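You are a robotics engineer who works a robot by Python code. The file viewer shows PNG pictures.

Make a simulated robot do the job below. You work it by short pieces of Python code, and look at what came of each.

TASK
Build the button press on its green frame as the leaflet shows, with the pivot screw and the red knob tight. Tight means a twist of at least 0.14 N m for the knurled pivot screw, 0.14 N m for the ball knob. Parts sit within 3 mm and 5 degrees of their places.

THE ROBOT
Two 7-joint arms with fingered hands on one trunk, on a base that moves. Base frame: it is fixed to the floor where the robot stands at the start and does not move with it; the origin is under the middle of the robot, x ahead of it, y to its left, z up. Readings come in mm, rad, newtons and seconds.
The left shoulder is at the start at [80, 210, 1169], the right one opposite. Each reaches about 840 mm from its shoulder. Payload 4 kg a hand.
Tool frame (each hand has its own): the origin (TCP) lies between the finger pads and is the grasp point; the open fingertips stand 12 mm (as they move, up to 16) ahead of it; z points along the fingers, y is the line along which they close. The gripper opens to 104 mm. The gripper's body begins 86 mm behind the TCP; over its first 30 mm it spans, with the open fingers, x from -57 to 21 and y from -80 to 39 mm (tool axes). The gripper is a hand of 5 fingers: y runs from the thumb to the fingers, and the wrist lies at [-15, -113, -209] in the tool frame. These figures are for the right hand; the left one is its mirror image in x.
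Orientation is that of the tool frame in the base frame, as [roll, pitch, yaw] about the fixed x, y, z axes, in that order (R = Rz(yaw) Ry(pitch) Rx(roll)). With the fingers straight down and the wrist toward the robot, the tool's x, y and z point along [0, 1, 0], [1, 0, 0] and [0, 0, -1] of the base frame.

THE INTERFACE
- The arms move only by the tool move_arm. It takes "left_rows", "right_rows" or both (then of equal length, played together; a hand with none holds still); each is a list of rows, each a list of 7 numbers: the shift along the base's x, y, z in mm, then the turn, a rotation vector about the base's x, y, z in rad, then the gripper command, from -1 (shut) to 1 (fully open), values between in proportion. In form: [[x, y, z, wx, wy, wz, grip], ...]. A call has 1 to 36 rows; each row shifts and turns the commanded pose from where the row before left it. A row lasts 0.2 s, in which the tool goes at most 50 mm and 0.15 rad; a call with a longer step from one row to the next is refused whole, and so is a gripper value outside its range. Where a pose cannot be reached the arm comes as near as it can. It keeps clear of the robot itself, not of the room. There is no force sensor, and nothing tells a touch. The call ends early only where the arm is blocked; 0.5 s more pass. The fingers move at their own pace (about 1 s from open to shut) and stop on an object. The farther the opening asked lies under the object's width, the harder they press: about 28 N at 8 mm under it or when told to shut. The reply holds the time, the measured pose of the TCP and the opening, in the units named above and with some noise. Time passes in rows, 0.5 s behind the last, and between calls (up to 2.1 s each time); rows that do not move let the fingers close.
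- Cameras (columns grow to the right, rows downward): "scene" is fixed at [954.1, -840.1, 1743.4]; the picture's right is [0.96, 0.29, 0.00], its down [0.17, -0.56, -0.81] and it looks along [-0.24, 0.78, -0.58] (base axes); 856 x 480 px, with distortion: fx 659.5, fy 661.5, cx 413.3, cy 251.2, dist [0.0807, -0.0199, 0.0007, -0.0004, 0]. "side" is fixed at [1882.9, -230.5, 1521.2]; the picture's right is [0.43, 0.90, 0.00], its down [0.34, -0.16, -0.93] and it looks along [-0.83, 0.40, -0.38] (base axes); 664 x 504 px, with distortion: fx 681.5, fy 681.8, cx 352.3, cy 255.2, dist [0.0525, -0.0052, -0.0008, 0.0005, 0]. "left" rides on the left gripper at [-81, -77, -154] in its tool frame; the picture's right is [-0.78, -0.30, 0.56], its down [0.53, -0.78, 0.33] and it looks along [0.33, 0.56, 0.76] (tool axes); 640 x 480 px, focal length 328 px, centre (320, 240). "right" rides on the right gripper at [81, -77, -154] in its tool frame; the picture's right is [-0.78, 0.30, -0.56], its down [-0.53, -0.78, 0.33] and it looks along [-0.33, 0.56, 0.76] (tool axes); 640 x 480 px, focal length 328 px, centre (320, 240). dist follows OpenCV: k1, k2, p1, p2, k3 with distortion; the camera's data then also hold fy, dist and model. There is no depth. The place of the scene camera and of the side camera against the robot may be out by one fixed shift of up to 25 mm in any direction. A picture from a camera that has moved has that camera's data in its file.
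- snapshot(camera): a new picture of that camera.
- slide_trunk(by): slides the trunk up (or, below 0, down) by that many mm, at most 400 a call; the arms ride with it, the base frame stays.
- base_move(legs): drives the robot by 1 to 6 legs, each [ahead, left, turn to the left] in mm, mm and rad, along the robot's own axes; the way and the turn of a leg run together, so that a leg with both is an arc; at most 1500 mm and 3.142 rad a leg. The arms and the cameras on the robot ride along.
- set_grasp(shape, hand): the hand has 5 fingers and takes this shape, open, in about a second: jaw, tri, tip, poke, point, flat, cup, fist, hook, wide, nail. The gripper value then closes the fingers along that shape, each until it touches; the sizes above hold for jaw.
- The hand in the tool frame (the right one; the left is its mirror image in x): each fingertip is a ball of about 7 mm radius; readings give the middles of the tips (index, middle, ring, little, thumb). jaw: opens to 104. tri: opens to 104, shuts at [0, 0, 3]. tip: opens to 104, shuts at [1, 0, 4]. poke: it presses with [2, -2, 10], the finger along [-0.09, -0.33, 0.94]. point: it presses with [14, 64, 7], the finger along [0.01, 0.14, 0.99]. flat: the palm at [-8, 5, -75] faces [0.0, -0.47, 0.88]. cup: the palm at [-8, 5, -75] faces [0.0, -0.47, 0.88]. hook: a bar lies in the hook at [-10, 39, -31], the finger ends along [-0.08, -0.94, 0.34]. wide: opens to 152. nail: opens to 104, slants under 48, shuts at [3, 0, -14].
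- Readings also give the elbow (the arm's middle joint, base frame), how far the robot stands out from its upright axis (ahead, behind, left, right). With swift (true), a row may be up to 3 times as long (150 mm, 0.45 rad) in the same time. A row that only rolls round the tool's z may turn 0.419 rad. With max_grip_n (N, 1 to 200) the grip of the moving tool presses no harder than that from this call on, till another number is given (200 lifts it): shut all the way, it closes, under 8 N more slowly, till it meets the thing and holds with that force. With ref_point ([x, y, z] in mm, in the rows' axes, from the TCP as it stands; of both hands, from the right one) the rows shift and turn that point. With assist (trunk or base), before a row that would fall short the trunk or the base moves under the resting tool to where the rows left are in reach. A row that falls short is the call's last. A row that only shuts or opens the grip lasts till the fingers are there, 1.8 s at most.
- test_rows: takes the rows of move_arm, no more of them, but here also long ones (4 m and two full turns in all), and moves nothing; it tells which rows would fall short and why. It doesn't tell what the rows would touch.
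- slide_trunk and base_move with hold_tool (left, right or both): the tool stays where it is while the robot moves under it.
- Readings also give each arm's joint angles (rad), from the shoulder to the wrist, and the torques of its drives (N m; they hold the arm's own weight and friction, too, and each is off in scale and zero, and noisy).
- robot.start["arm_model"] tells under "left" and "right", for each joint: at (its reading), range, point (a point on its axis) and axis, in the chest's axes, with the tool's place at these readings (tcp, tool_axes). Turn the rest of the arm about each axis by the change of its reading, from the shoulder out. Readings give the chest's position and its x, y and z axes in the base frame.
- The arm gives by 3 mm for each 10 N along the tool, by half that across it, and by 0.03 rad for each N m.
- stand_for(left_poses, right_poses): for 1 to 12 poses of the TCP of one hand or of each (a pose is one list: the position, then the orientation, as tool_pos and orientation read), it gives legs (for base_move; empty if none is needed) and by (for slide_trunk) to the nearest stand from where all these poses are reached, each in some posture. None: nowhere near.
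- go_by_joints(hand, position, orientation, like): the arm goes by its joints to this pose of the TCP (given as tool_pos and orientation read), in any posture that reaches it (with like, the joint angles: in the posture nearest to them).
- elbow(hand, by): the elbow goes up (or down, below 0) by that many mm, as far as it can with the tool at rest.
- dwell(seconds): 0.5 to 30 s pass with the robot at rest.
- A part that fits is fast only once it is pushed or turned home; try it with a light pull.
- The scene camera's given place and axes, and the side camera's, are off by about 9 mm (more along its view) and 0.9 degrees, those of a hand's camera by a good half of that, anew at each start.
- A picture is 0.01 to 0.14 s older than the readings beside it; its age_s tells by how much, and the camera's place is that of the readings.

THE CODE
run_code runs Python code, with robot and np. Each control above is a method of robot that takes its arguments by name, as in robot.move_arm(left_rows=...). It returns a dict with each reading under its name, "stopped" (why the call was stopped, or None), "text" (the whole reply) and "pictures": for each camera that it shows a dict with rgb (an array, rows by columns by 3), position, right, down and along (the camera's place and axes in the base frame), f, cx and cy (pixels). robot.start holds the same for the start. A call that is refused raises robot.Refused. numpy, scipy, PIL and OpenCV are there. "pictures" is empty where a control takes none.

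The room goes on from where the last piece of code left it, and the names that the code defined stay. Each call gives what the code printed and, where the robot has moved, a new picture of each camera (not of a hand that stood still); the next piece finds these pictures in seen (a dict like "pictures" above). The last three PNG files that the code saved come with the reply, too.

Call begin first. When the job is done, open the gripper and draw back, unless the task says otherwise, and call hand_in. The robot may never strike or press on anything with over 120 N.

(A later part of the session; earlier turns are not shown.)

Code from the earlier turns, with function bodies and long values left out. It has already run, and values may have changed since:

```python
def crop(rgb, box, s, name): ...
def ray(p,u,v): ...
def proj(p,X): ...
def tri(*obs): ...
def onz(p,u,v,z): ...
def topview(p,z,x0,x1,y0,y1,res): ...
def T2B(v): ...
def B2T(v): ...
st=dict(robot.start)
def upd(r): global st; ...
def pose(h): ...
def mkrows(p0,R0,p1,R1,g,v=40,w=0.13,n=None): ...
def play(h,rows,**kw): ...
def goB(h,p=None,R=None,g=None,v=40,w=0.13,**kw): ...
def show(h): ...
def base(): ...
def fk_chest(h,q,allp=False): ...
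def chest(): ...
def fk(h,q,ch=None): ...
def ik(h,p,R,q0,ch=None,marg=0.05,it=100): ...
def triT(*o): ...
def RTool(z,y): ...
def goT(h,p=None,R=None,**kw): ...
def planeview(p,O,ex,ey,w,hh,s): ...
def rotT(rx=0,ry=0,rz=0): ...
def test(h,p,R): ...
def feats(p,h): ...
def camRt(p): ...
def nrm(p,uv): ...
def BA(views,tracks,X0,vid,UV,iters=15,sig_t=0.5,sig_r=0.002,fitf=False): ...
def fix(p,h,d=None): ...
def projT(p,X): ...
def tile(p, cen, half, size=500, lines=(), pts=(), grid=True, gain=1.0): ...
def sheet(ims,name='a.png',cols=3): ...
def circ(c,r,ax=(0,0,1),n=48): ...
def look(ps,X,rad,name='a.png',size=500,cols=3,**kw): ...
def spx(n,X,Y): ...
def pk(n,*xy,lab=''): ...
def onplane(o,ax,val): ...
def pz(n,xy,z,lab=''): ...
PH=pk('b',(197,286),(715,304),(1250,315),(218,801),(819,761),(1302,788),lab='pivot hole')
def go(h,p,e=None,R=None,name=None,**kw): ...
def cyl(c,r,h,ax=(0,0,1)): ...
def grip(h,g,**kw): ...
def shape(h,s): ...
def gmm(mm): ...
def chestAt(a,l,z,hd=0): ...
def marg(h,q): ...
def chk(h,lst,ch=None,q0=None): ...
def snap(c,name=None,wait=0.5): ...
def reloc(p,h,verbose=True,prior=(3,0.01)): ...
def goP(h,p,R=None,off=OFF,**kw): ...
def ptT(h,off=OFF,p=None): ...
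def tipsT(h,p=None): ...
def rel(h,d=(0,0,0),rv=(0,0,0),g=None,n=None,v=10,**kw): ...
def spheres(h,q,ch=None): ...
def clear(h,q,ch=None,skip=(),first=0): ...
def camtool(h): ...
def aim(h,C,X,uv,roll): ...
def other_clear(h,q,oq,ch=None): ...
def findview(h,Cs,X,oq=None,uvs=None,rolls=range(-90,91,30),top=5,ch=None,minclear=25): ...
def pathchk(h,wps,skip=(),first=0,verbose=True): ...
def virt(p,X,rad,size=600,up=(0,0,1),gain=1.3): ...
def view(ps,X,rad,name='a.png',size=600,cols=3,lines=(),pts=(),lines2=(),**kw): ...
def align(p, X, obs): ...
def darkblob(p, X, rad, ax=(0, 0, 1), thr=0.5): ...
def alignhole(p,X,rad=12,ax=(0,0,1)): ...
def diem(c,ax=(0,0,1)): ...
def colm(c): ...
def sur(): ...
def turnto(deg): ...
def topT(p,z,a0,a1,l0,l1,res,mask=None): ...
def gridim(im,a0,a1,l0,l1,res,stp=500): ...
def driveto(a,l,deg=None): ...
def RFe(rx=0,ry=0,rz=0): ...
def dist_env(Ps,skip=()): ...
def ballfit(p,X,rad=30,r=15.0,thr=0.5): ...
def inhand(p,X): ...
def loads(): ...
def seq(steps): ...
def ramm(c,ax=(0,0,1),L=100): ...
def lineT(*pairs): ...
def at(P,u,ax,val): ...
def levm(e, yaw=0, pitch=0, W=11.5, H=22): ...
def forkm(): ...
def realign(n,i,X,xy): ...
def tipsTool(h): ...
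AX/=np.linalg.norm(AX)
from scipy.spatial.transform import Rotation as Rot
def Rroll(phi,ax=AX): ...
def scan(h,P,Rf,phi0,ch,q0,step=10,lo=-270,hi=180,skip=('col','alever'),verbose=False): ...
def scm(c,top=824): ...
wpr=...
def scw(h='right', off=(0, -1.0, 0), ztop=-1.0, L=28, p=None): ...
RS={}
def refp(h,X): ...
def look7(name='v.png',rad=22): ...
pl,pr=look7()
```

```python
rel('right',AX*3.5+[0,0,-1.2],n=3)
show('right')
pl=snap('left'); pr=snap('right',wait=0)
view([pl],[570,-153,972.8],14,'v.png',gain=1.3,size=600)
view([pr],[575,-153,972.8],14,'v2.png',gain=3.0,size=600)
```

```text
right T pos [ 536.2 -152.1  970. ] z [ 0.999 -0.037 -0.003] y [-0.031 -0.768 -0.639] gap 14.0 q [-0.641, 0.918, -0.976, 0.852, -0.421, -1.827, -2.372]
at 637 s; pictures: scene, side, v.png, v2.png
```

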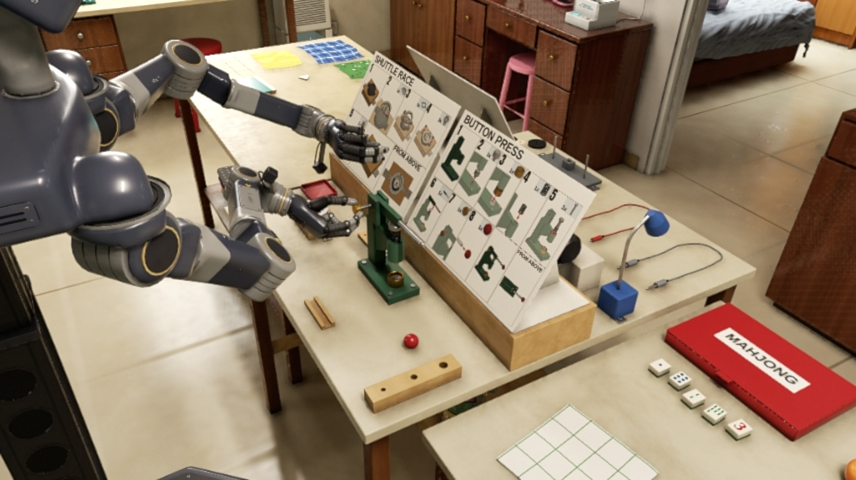

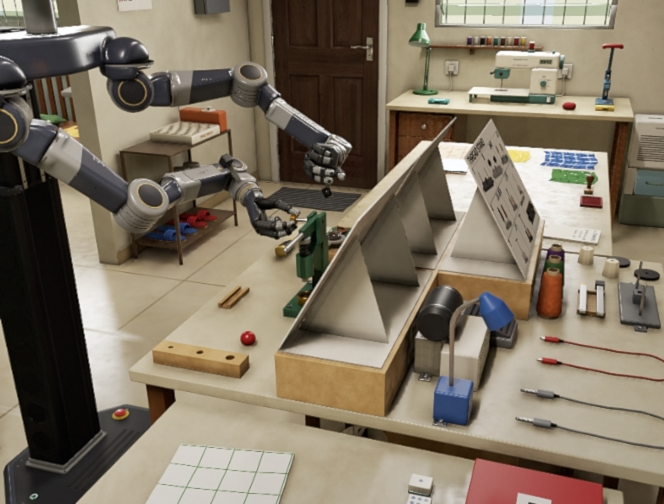

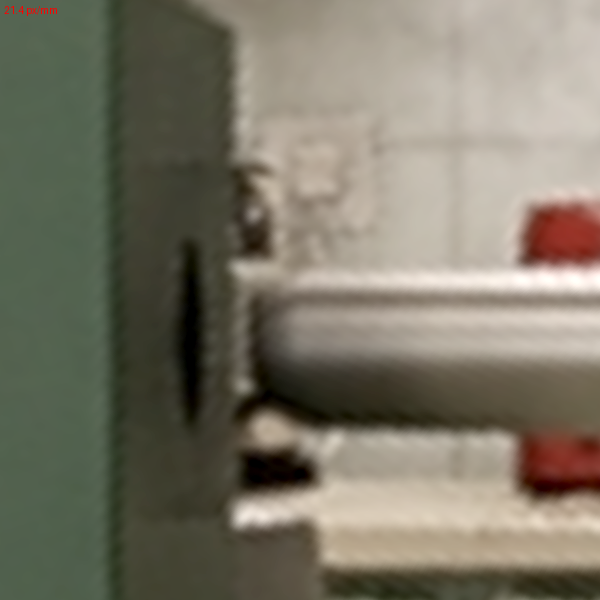

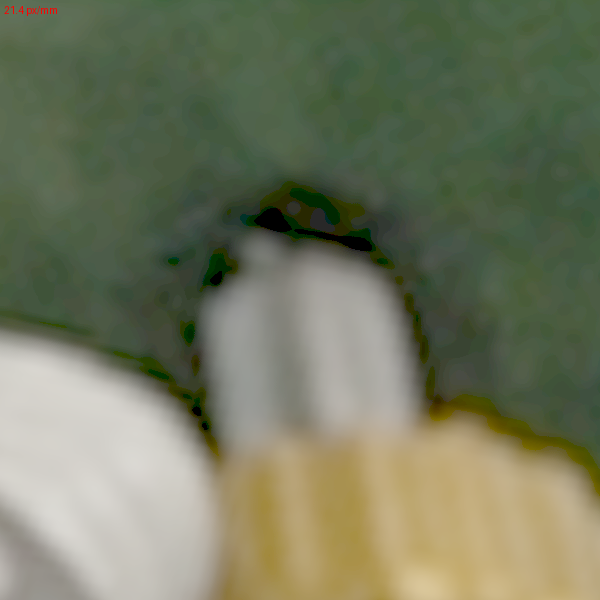

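```python
rel('right',AX*1.5+[0,0,0.6],n=2)
pa=snap('left'); show('right')
rel('right',AX*5,n=5)
show('right')
pl=snap('left'); pr=snap('right',wait=0)
view([pa,pl],[560,-153,972.8],24,'v.png',gain=1.3,size=700,cols=2)
print(st['right_fingertips'], st['right_joint torques'])
```

```text
right T pos [ 537.  -151.8  971.8] z [ 0.999 -0.037 -0.004] y [-0.031 -0.767 -0.641] gap 14.2 q [-0.637, 0.92, -0.976, 0.853, -0.421, -1.826, -2.374]
right T pos [ 543.  -152.2  969.6] z [ 0.999 -0.037 -0.004] y [-0.031 -0.767 -0.641] gap 15.0 q [-0.635, 0.925, -0.974, 0.843, -0.419, -1.813, -2.375]
[[8.4, 15.0, 3.7], [-7.9, 12.6, 3.1], [-24.5, -4.6, -66.5], [-37.1, -6.2, -70.1], [-0.1, -17.7, 2.5]] [0.18, 19.25, 2.39, 2.66, -0.93, -0.28, -0.11]
at 639 s; pictures: scene, right, side, v.png
```

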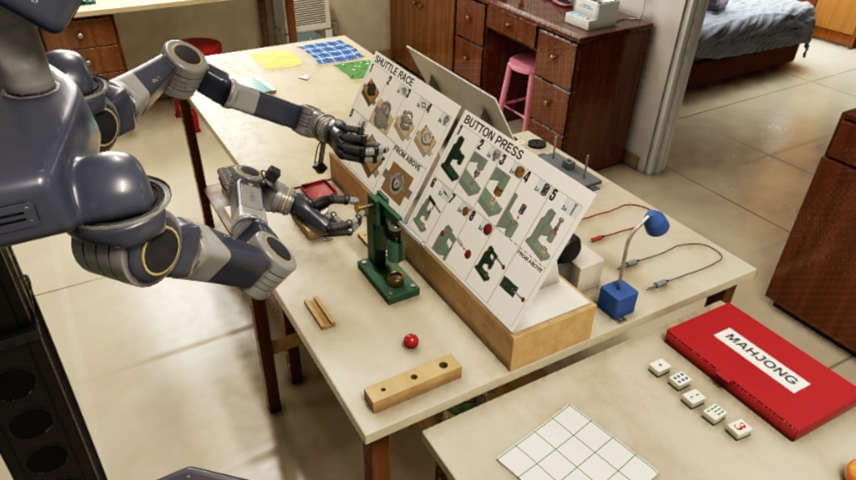

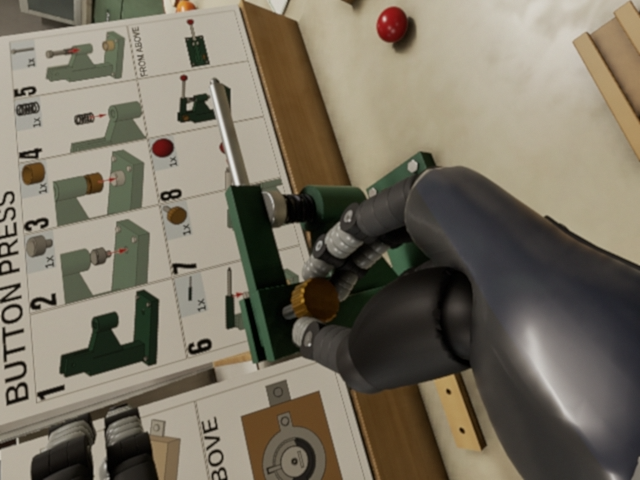

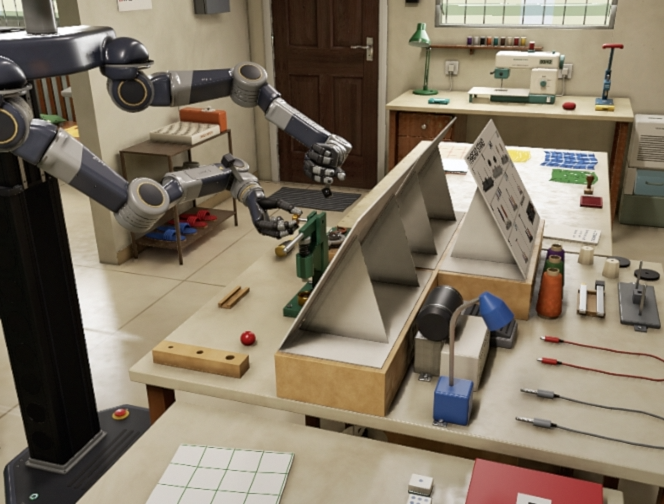

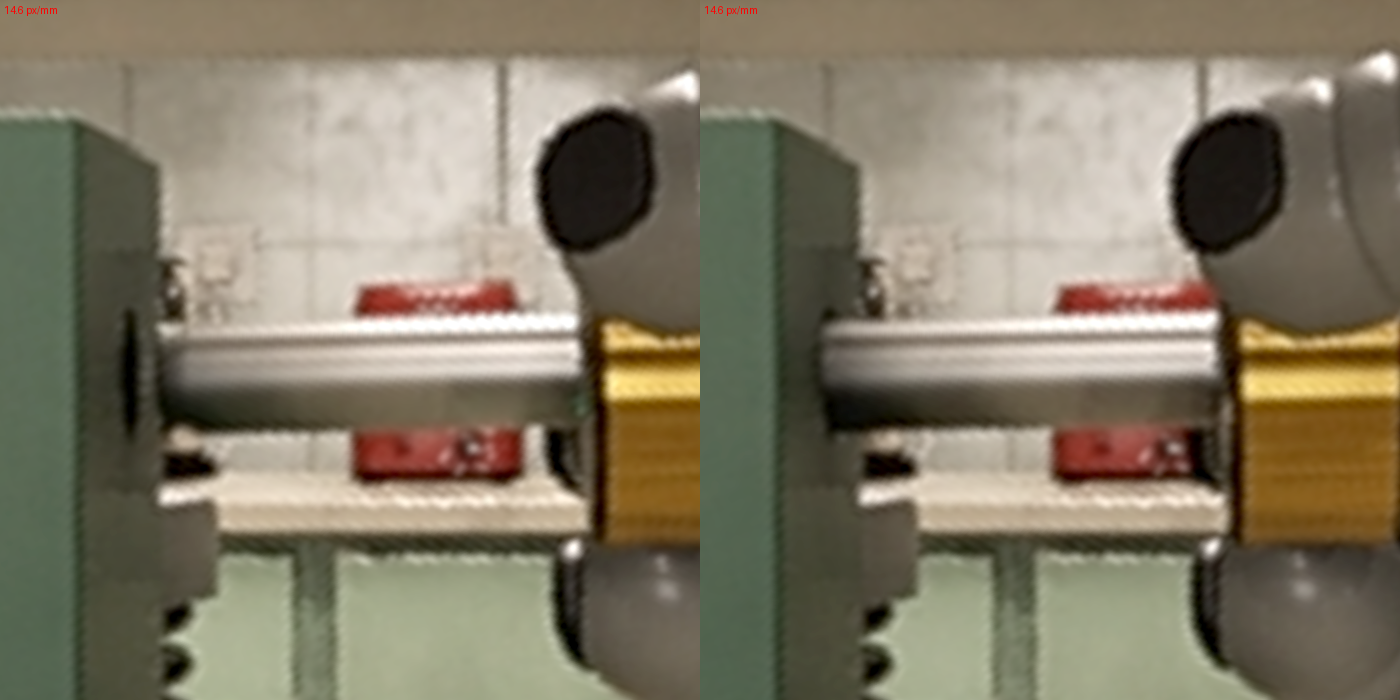

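```python
ps=[]
for d in (4,4,5):
    rel('right',AX*d,v=1)
    ps.append(snap('left')); show('right'); print(st['right_fingertips'], st['right_joint torques'])
view(ps,[568,-153,972.8],26,'v.png',gain=1.3,size=520,cols=3)
```

```text
right T pos [ 546.7 -152.6  970.8] z [ 0.999 -0.037 -0.004] y [-0.031 -0.767 -0.641] gap 15.1 q [-0.634, 0.93, -0.972, 0.829, -0.417, -1.799, -2.375]
[[8.4, 15.0, 3.7], [-7.9, 12.6, 3.1], [-24.5, -4.6, -66.5], [-37.1, -6.2, -70.1], [-0.1, -17.7, 2.5]] [0.69, 18.41, 2.13, 2.54, -0.87, -0.36, -0.12]
right T pos [ 550.1 -152.9  970.8] z [ 0.999 -0.037 -0.004] y [-0.031 -0.767 -0.641] gap 15.0 q [-0.635, 0.941, -0.969, 0.812, -0.414, -1.789, -2.377]
[[8.4, 15.0, 3.7], [-9.4, 13.3, 4.4], [-24.5, -4.6, -66.5], [-37.1, -6.2, -70.1], [1.1, -17.2, 3.1]] [0.18, 19.35, 2.56, 2.87, -0.99, -0.28, -0.11]
right T pos [ 554.7 -152.8  971.4] z [ 0.999 -0.033 -0.004] y [-0.028 -0.768 -0.64 ] gap 15.2 q [-0.634, 0.944, -0.967, 0.798, -0.412, -1.775, -2.377]
[[8.4, 15.0, 3.7], [-8.6, 13.4, 3.1], [-24.5, -4.6, -66.5], [-37.1, -6.2, -70.1], [1.1, -16.7, 2.9]] [0.83, 18.94, 2.55, 2.44, -0.98, -0.48, -0.05]
at 644 s; pictures: scene, right, side, v.png
```

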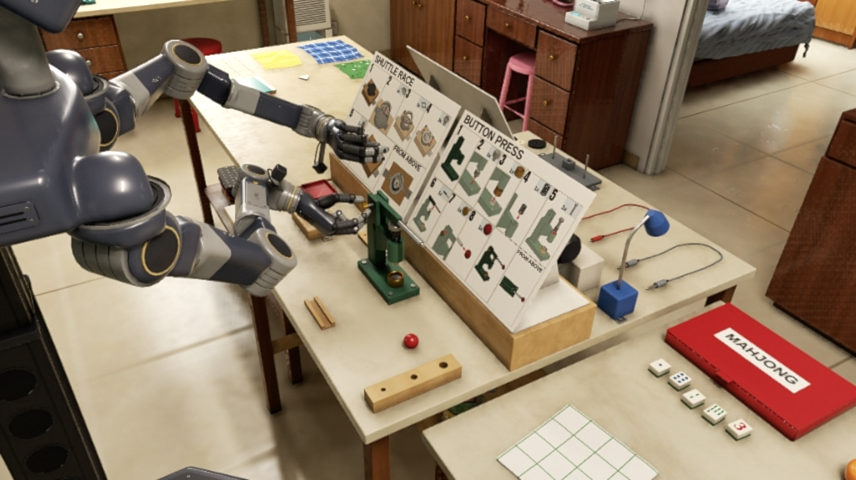

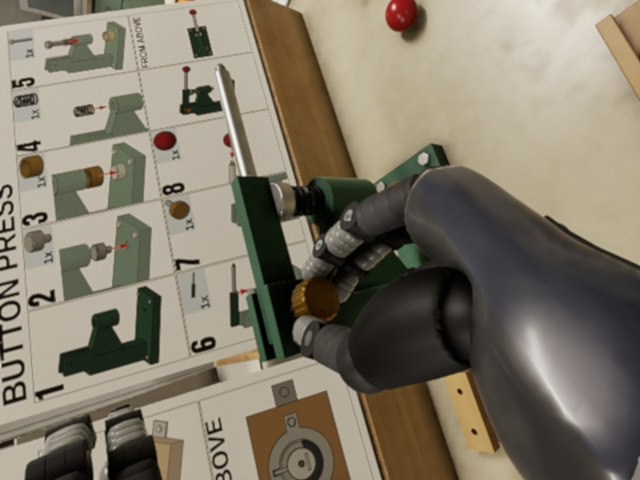

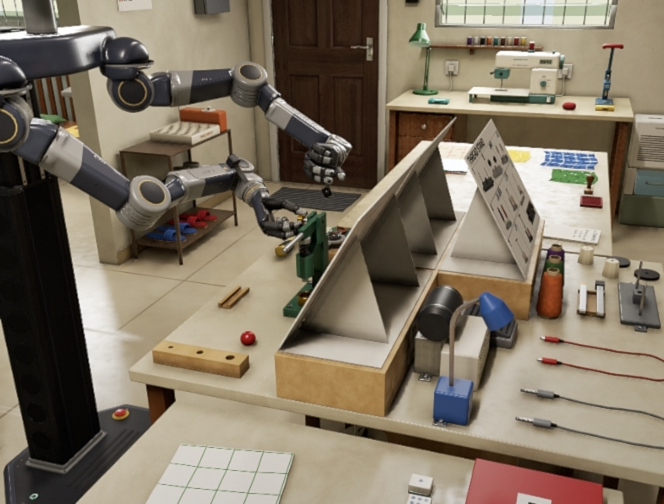

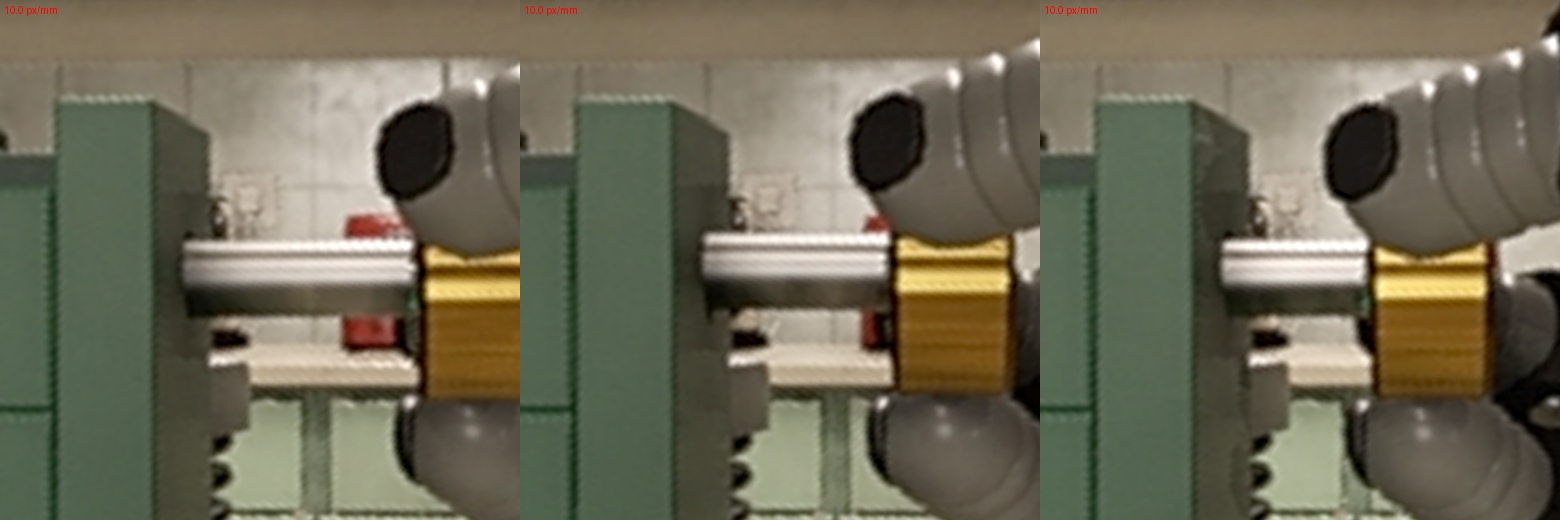

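```python
ps=[]
for d in (4,3,2):
    rel('right',AX*d,v=1)
    ps.append(snap('left')); show('right'); print(st['right_fingertips'], st['right_joint torques'])
view(ps,[568,-153,972.8],26,'v.png',gain=1.3,size=520,cols=3)
```

```text
right T pos [ 559.7 -151.8  971.2] z [ 0.999 -0.035 -0.003] y [-0.029 -0.768 -0.639] gap 14.7 q [-0.637, 0.955, -0.963, 0.777, -0.408, -1.761, -2.375]
[[8.4, 15.0, 3.7], [-9.7, 12.6, 4.2], [-24.5, -4.6, -66.5], [-37.1, -6.2, -70.1], [0.0, -16.4, 2.7]] [0.37, 20.14, 2.11, 2.39, -1.01, -0.35, -0.1]
right T pos [ 562.3 -151.5  970.1] z [ 0.999 -0.033 -0.004] y [-0.028 -0.768 -0.64 ] gap 14.6 q [-0.635, 0.956, -0.963, 0.771, -0.408, -1.754, -2.377]
[[8.6, 14.5, 4.0], [-9.7, 12.6, 4.2], [-24.5, -4.6, -66.5], [-37.1, -6.2, -70.1], [0.4, -16.8, 2.8]] [1.21, 18.66, 2.51, 2.09, -0.8, -0.7, -0.03]
right T pos [ 564.3 -152.5  970.8] z [ 0.999 -0.035 -0.005] y [-0.03  -0.768 -0.639] gap 14.2 q [-0.637, 0.96, -0.962, 0.761, -0.405, -1.747, -2.377]
[[8.6, 14.5, 4.0], [-9.7, 12.6, 4.2], [-24.5, -4.6, -66.5], [-37.1, -6.2, -70.1], [0.4, -16.8, 2.8]] [1.83, 18.78, 2.68, 1.94, -0.87, -0.63, -0.02]
at 648 s; pictures: scene, right, side, v.png
```

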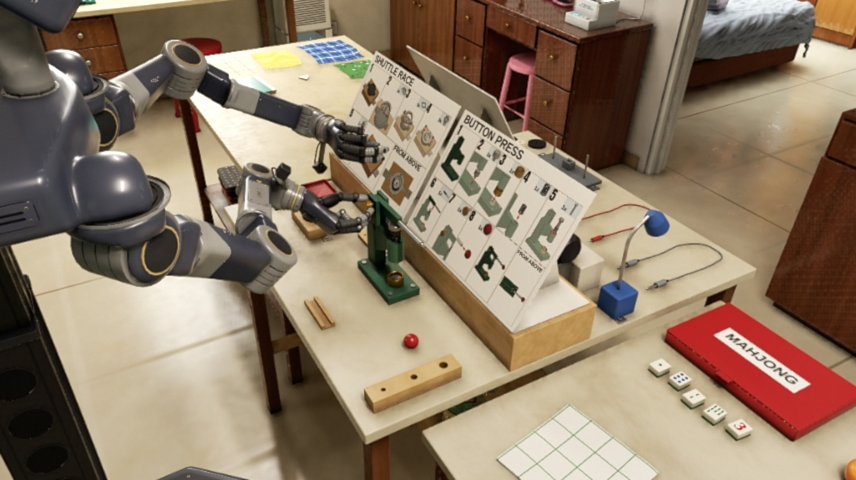

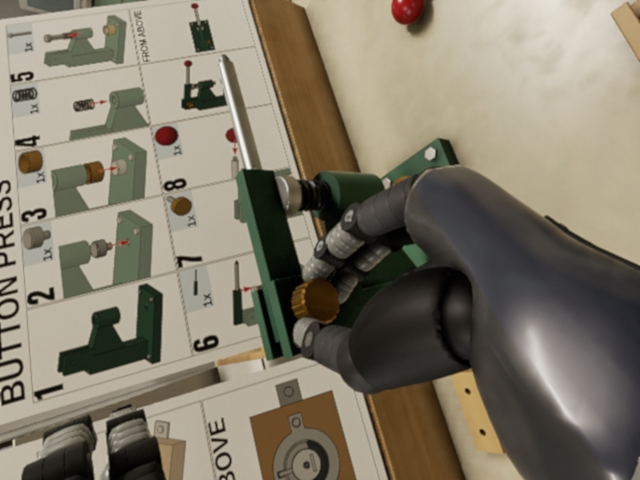

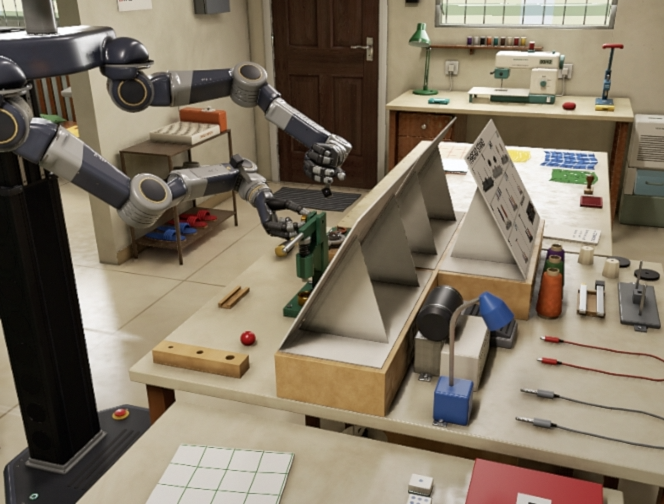

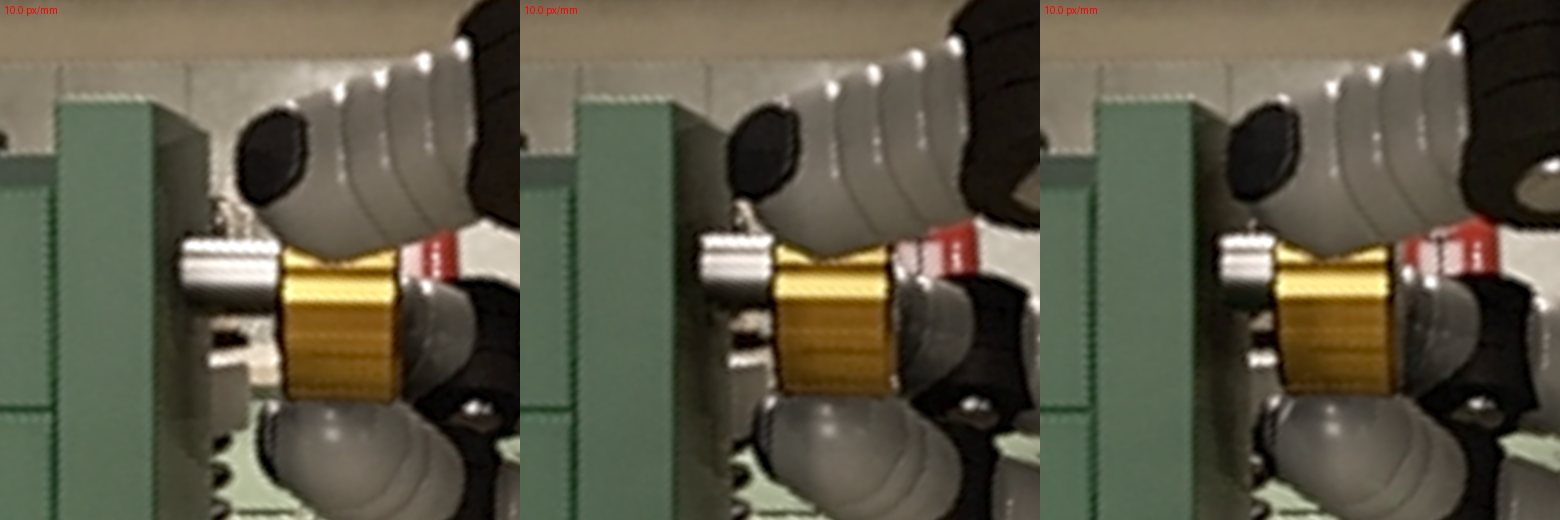

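```python
ps=[]
rel('right',AX*1.0,n=1)
ps.append(snap('left')); show('right'); print(st['right_fingertips'], st['right_joint torques'])
for k in range(2):
    rel('right',AX*0.6,rv=AX*np.radians(55),n=10)
    ps.append(snap('left')); show('right'); print(st['right_fingertips'], st['right_joint torques'])
view(ps,[568,-153,972.8],26,'v.png',gain=1.3,size=520,cols=3)
```

```text
right T pos [ 564.5 -152.4  970.7] z [ 0.999 -0.035 -0.006] y [-0.031 -0.768 -0.64 ] gap 14.3 q [-0.641, 0.963, -0.96, 0.756, -0.403, -1.747, -2.377]
[[8.6, 14.5, 4.0], [-9.7, 12.6, 4.2], [-24.5, -4.6, -66.5], [-37.1, -6.2, -70.1], [0.4, -16.8, 2.8]] [1.54, 20.04, 2.83, 2.02, -0.98, -0.2, -0.1]
right T pos [ 563.6 -151.3  971.6] z [ 1.    -0.018 -0.017] y [-0.016  0.087 -0.996] gap 14.7 q [-0.391, 0.726, -0.764, 1.307, -0.307, -1.395, -1.96]
[[9.4, 14.2, 4.5], [-7.7, 12.8, 3.1], [-24.5, -4.6, -66.5], [-37.1, -6.2, -70.1], [-1.1, -16.9, 3.2]] [2.16, 15.21, 3.83, 2.47, -0.74, -0.15, 0.12]
right T pos [ 563.5 -152.8  972.1] z [ 1.    -0.001 -0.017] y [-0.008  0.865 -0.502] gap 14.7 q [-0.206, 0.396, -0.611, 1.532, -0.188, -0.656, -1.569]
[[9.4, 14.2, 4.5], [-7.7, 12.8, 3.1], [-24.5, -4.6, -66.5], [-37.1, -6.2, -70.1], [0.8, -16.4, 3.6]] [1.0, 10.11, 3.11, 2.15, -0.08, 0.09, 0.19]
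at 655 s; pictures: scene, right, side, v.png
```

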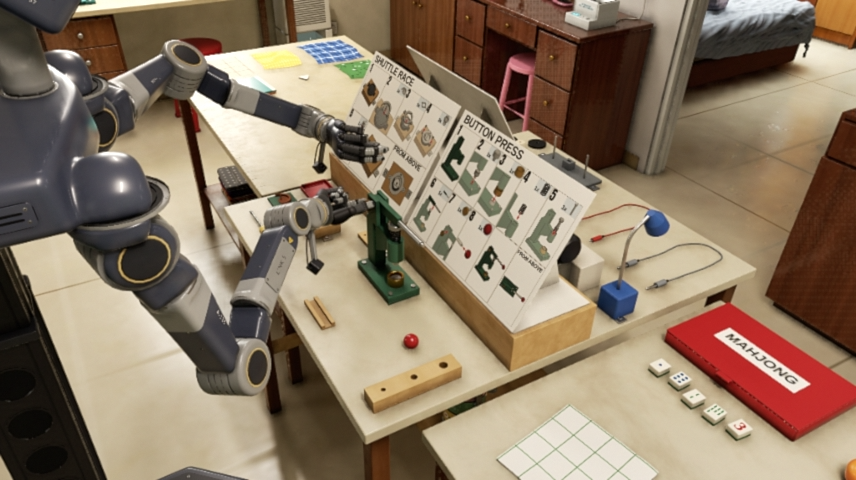

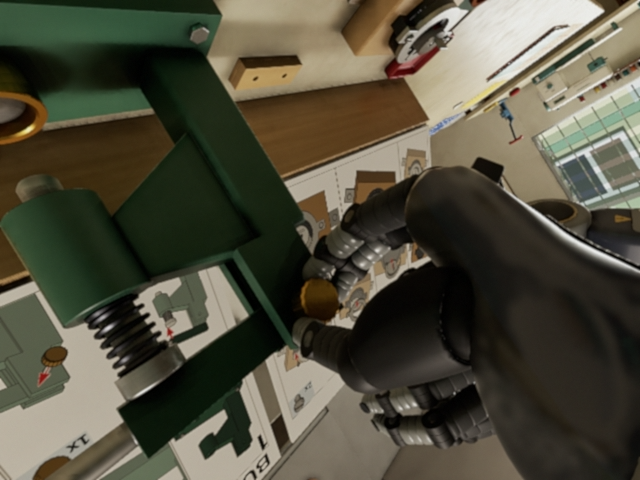

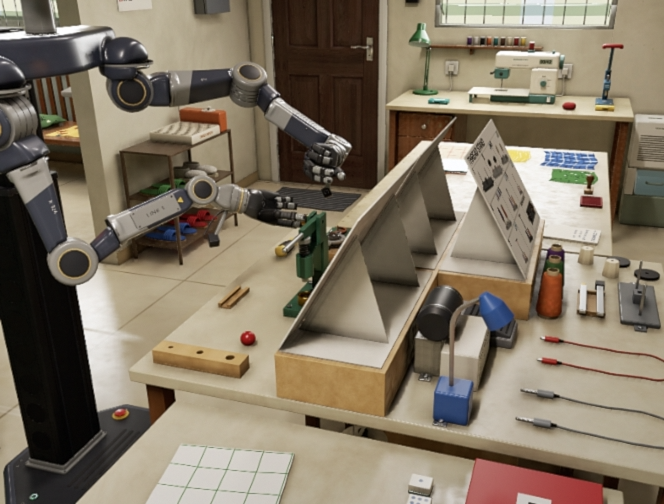

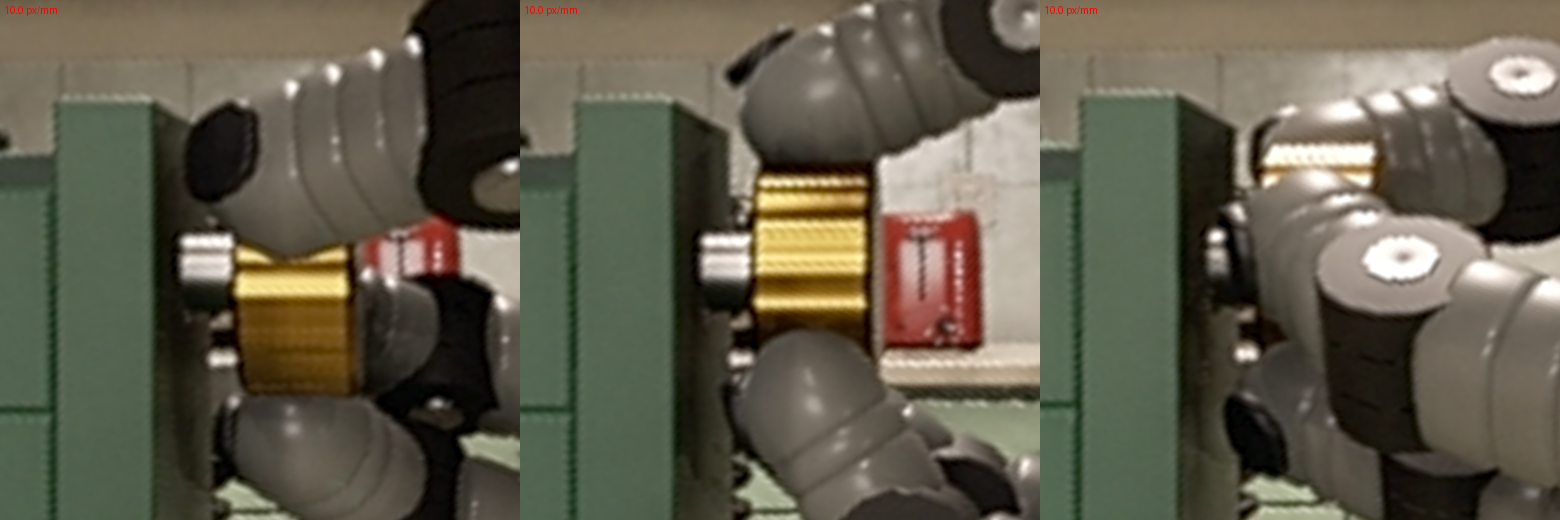

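```python
rel('right',-AX*2.0,n=2)
grip('right',gmm(24)); grip('right',gmm(32))
show('right'); print(st['right_fingertips'])
rel('right',-AX*1.5,n=1)
P,R=pose('right')
rvB=Rot.from_matrix(Rroll(-120)@R.T).as_rotvec(); print(np.degrees(B2T(rvB)))
rel('right',(0,0,0),rv=B2T(rvB),n=1)
rel('right',(0,0,0),rv=-AX*np.radians(60),n=8)
pa=snap('left'); show('right')
rel('right',(0,0,0),rv=-AX*np.radians(50),n=7)
pb=snap('left'); show('right')
view([pa,pb],[568,-153,972.8],30,'v.png',gain=1.3,size=720,cols=2)
```

```text
right T pos [ 563.2 -153.1  971.5] z [ 1.     0.001 -0.02 ] y [-0.01   0.864 -0.503] gap 31.4 q [-0.204, 0.389, -0.611, 1.536, -0.192, -0.658, -1.569]
[[9.2, 23.3, 4.2], [-7.5, 22.9, 3.9], [-24.9, -7.0, -55.5], [-37.0, -7.8, -61.9], [0.3, -24.2, 2.5]]
[ 0.10131477 -1.09903839 -0.76156841]
right T pos [ 562.1 -152.4  970.4] z [ 1.    -0.011 -0.002] y [-0.002  0.002 -1.   ] gap 31.6 q [-0.407, 0.733, -0.784, 1.283, -0.34, -1.429, -1.993]
right T pos [ 561.7 -153.2  970.4] z [ 1.    -0.013  0.004] y [-0.007 -0.764 -0.645] gap 31.6 q [-0.616, 0.939, -0.97, 0.808, -0.422, -1.744, -2.384]
at 664 s; pictures: scene, right, side, v.png
```

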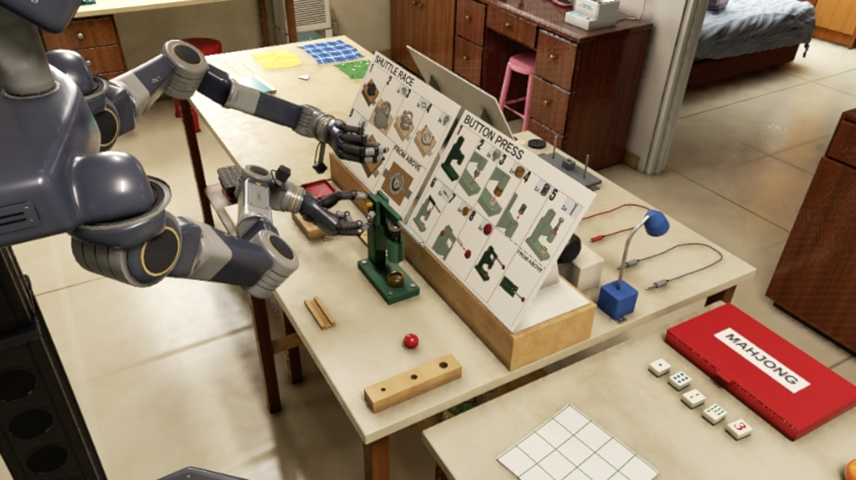

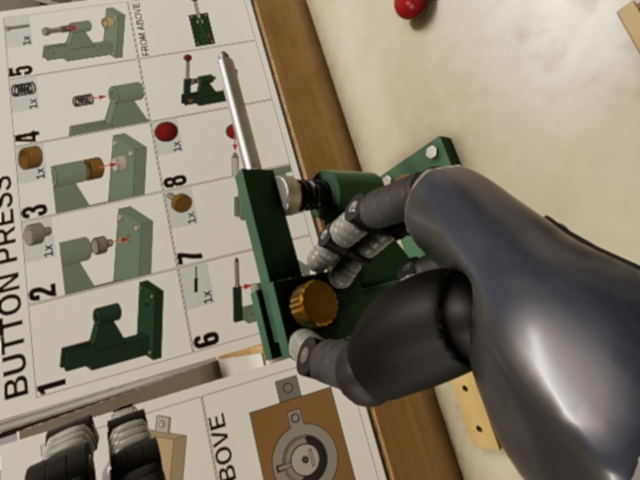

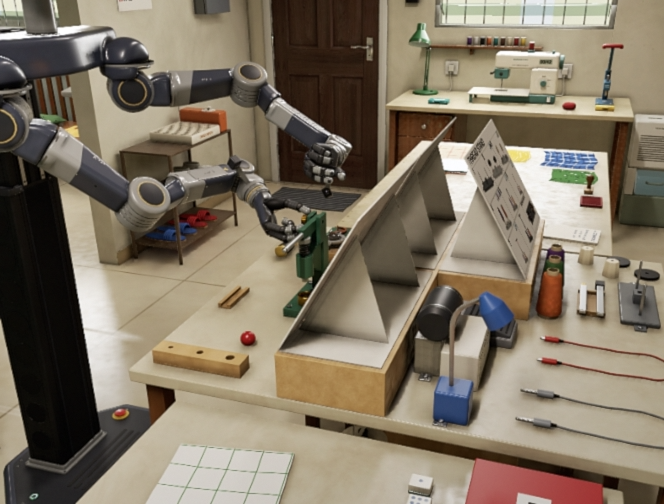

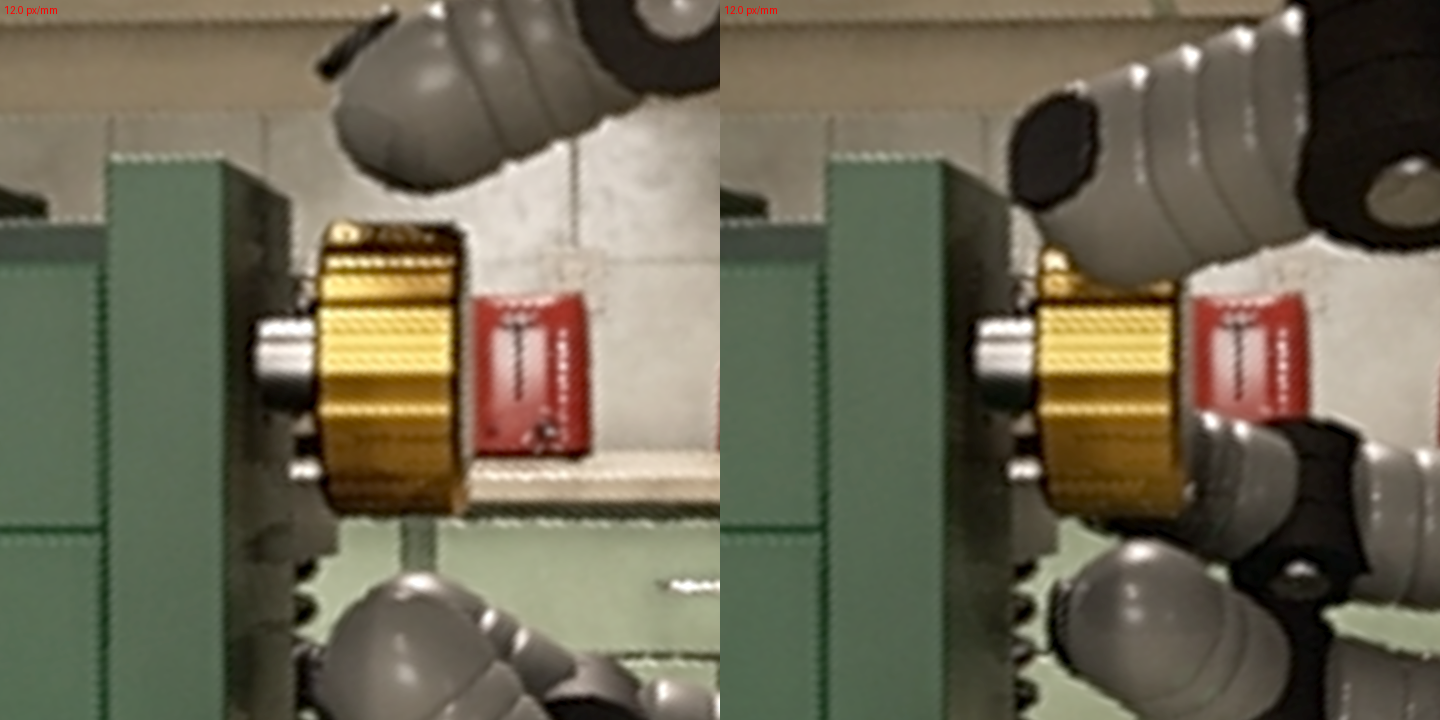

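```python
rel('right',(0,0,1.2),rv=-AX*np.radians(5),n=1)
TURN=110.
LOG=[]
def stroke7(deg=125,F=12,feed=None,look=True):
    global TURN
    feed=1.25*deg/360 if feed is None else feed
    grip('right',-1,max_grip_n=F)
    t0=np.array(st['right_fingertips'])[[0,1,4]]; g0=st['right_finger_gap']
    rel('right',AX*feed,rv=AX*np.radians(deg),n=int(np.ceil(np.radians(deg)/0.13)))
    t1=np.array(st['right_fingertips'])[[0,1,4]]; tq=st['right_joint torques']; p1=B2T(st['right_tool_pos']); s=st['stopped']
    grip('right',gmm(31))
    rel('right',(0,0,0),rv=-AX*np.radians(deg),n=int(np.ceil(np.radians(deg)/0.14)))
    TURN+=deg
    print('turn',TURN,'gap',g0,'tips',t0.tolist(),'->',t1.tolist(),'tq',tq[4:],'p',p1.round(1),B2T(st['right_tool_pos']).round(1),s,st['stopped'])
    if look:
        p=snap('left',wait=0.5); LOG.append((TURN,p)); return p
ps=[stroke7() for k in range(3)]
view(ps,[570,-153,972.8],22,'v.png',gain=1.3,size=520,cols=3)
```

```text
turn 235.0 gap 16.3 tips [[8.6, 13.9, 4.6], [-9.2, 13.9, 3.9], [-0.2, -17.2, 2.6]] -> [[8.6, 13.9, 4.6], [-9.2, 13.9, 3.9], [-0.2, -17.2, 2.6]] tq [-0.19, 0.98, 0.16] p [ 561.7 -153.5  972.6] [ 561.4 -152.8  971.4] None None
turn 360.0 gap 17.5 tips [[9.1, 14.1, 4.0], [-9.4, 13.9, 4.1], [-0.4, -17.4, 2.8]] -> [[9.1, 14.1, 4.0], [-9.4, 13.9, 4.1], [-0.4, -17.4, 2.8]] tq [-0.04, 0.68, 0.07] p [ 561.3 -153.   971.3] [ 561.7 -153.3  972.3] None None
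turn 485.0 gap 17.8 tips [[9.2, 15.3, 4.3], [-9.0, 14.8, 3.8], [0.4, -17.6, 2.8]] -> [[9.3, 13.7, 3.9], [-10.3, 14.2, 4.1], [-0.8, -16.4, 3.0]] tq [-0.03, 0.97, 0.03] p [ 561.8 -153.9  972.3] [ 561.6 -154.2  971.4] None None
at 697 s; pictures: scene, right, side, v.png
```

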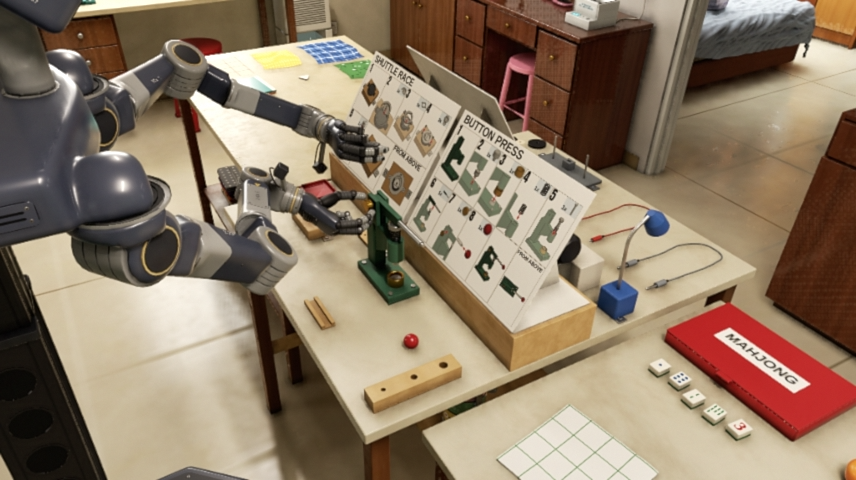

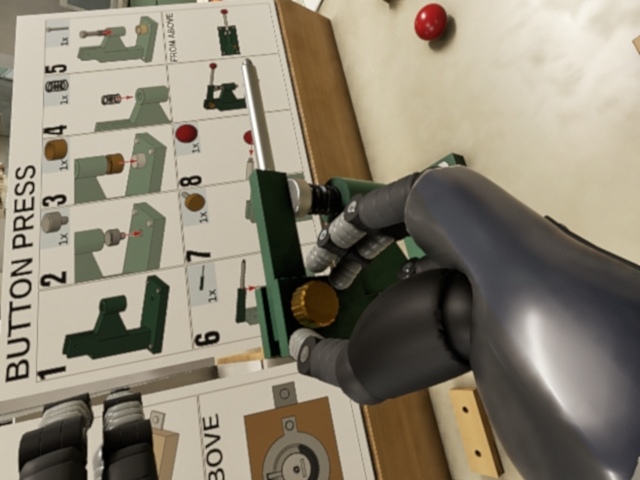

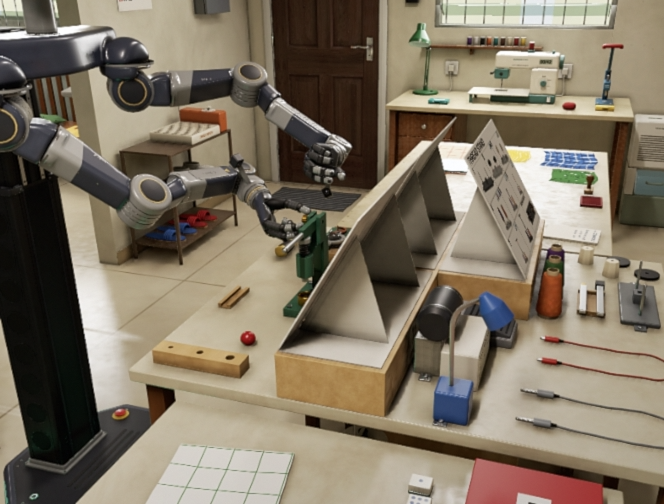

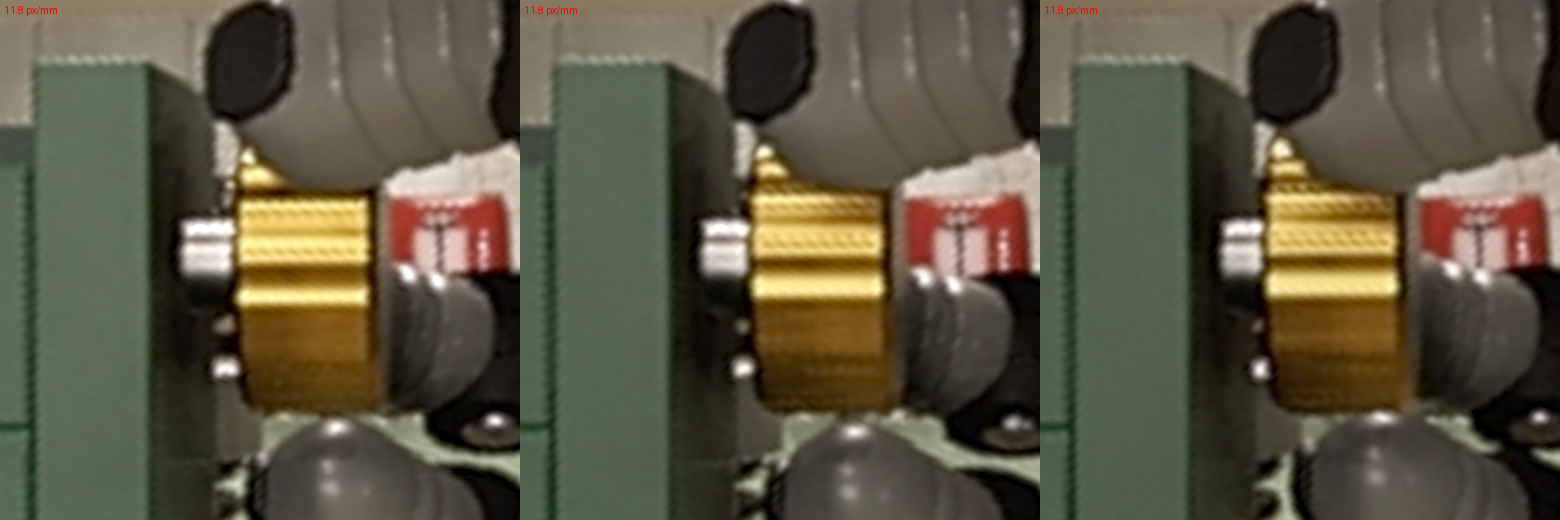

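```python
rel('right',AX*1.2+[0,0.5,0],n=1)
ps=[stroke7(feed=0.6) for k in range(3)]
view(ps,[570,-153,972.8],22,'v.png',gain=1.3,size=520,cols=3)
```

```text
turn 610.0 gap 16.3 tips [[8.5, 14.4, 3.3], [-9.3, 15.4, 3.8], [0.4, -17.1, 3.5]] -> [[9.1, 12.3, 4.7], [-8.7, 14.3, 3.4], [0.4, -17.1, 3.5]] tq [-0.01, 1.43, 0.12] p [ 562.  -153.1  972.7] [ 562.6 -153.3  972.1] None None
turn 735.0 gap 18.1 tips [[8.7, 16.1, 4.5], [-8.9, 14.7, 3.6], [-0.2, -16.7, 3.1]] -> [[8.8, 14.7, 4.3], [-7.1, 14.0, 3.6], [-0.9, -16.5, 2.6]] tq [0.05, 0.73, 0.2] p [ 563.4 -153.3  972.4] [ 562.3 -152.6  973.6] None None
turn 860.0 gap 16.2 tips [[9.7, 16.4, 4.3], [-9.3, 15.2, 3.5], [-0.3, -16.2, 3.1]] -> [[9.5, 15.3, 3.1], [-8.1, 14.9, 4.4], [-0.3, -16.2, 3.1]] tq [0.07, 1.24, 0.15] p [ 562.4 -153.9  971.9] [ 560.8 -152.8  971.7] None None
at 729 s; pictures: scene, side, v.png
```

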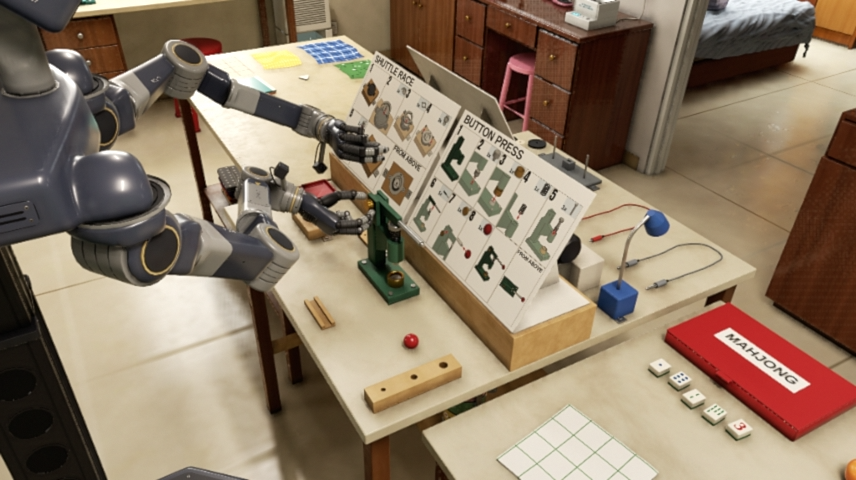

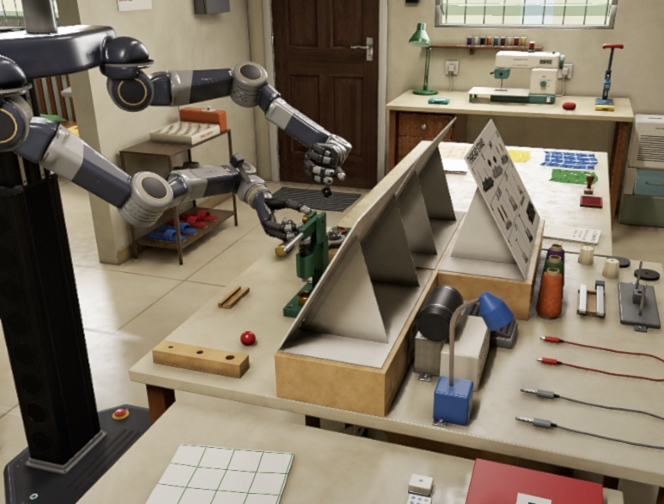

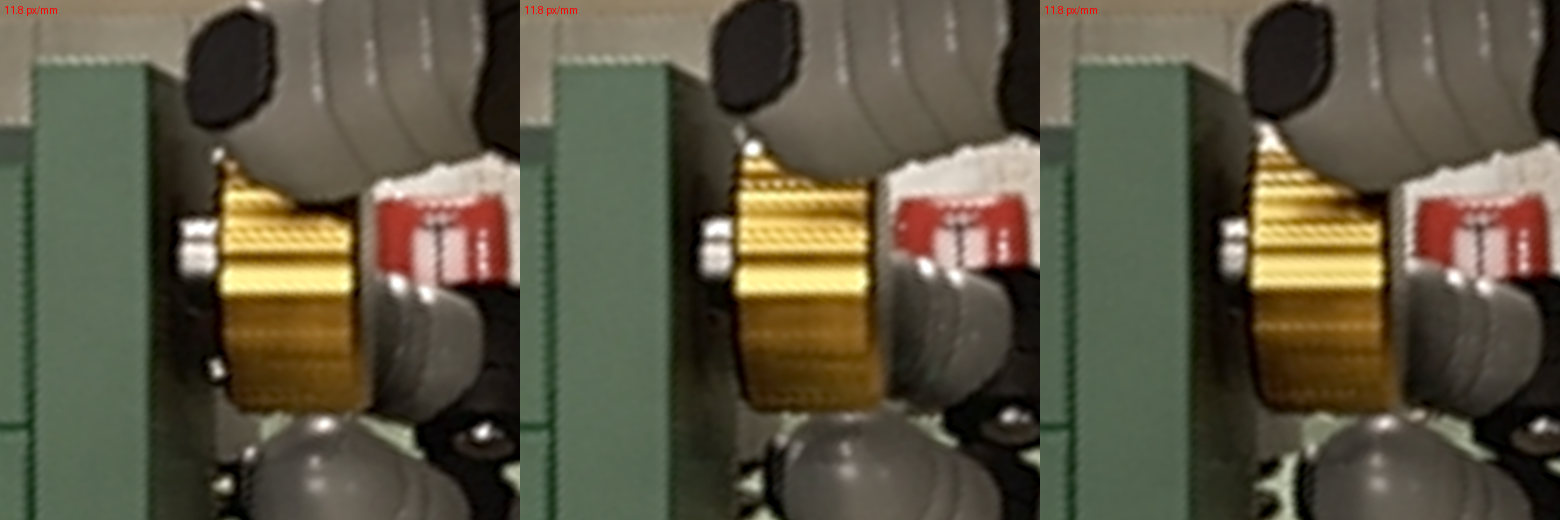

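```python
GAP=2.5
def seat7(gap):
    p=B2T(st['right_tool_pos'])
    tgt=np.array([min(561.9+5.1-gap,566.2),-153.0,971.8])
    d=tgt-p; d[1:]*=0.5
    rel('right',d,n=2)
ps=[]
for k in range(3):
    seat7(GAP)
    if k==0: ps.append(snap('left'))
    stroke7(feed=0.6,look=False); GAP-=0.434
seat7(GAP)
ps.append(snap('left')); show('right')
view(ps,[570,-153,972.8],22,'v.png',gain=1.3,size=600,cols=3)
```

```text
turn 985.0 gap 17.9 tips [[7.9, 16.9, 4.1], [-8.6, 14.5, 4.1], [-0.5, -15.5, 3.0]] -> [[8.5, 15.5, 2.4], [-10.1, 13.4, 3.4], [-0.5, -15.5, 3.0]] tq [0.12, 0.62, 0.25] p [ 565.6 -153.7  973.9] [ 565.7 -151.3  971.4] None None
turn 1110.0 gap 14.7 tips [[8.9, 15.3, 5.8], [-8.1, 15.4, 5.2], [0.5, -18.1, 4.5]] -> [[7.6, 15.0, 4.2], [-8.4, 15.3, 3.6], [-0.1, -15.9, 2.6]] tq [0.07, 1.26, 0.07] p [ 566.1 -153.3  972.7] [ 566.5 -153.2  973.1] None None
turn 1235.0 gap 17.8 tips [[9.1, 14.3, 4.0], [-9.1, 12.7, 3.1], [-0.3, -17.7, 2.8]] -> [[9.1, 14.3, 4.0], [-8.7, 13.5, 4.1], [-0.3, -17.7, 2.8]] tq [-0.28, 0.94, 0.1] p [ 565.7 -154.3  972.5] [ 565.3 -152.5  970.6] None None
right T pos [ 564.9 -153.2  972.3] z [ 1.    -0.011  0.003] y [-0.007 -0.817 -0.577] gap 31.3 q [-0.62, 0.983, -1.075, 0.742, -0.351, -1.759, -2.4]
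at 763 s; pictures: scene, side, v.png
```

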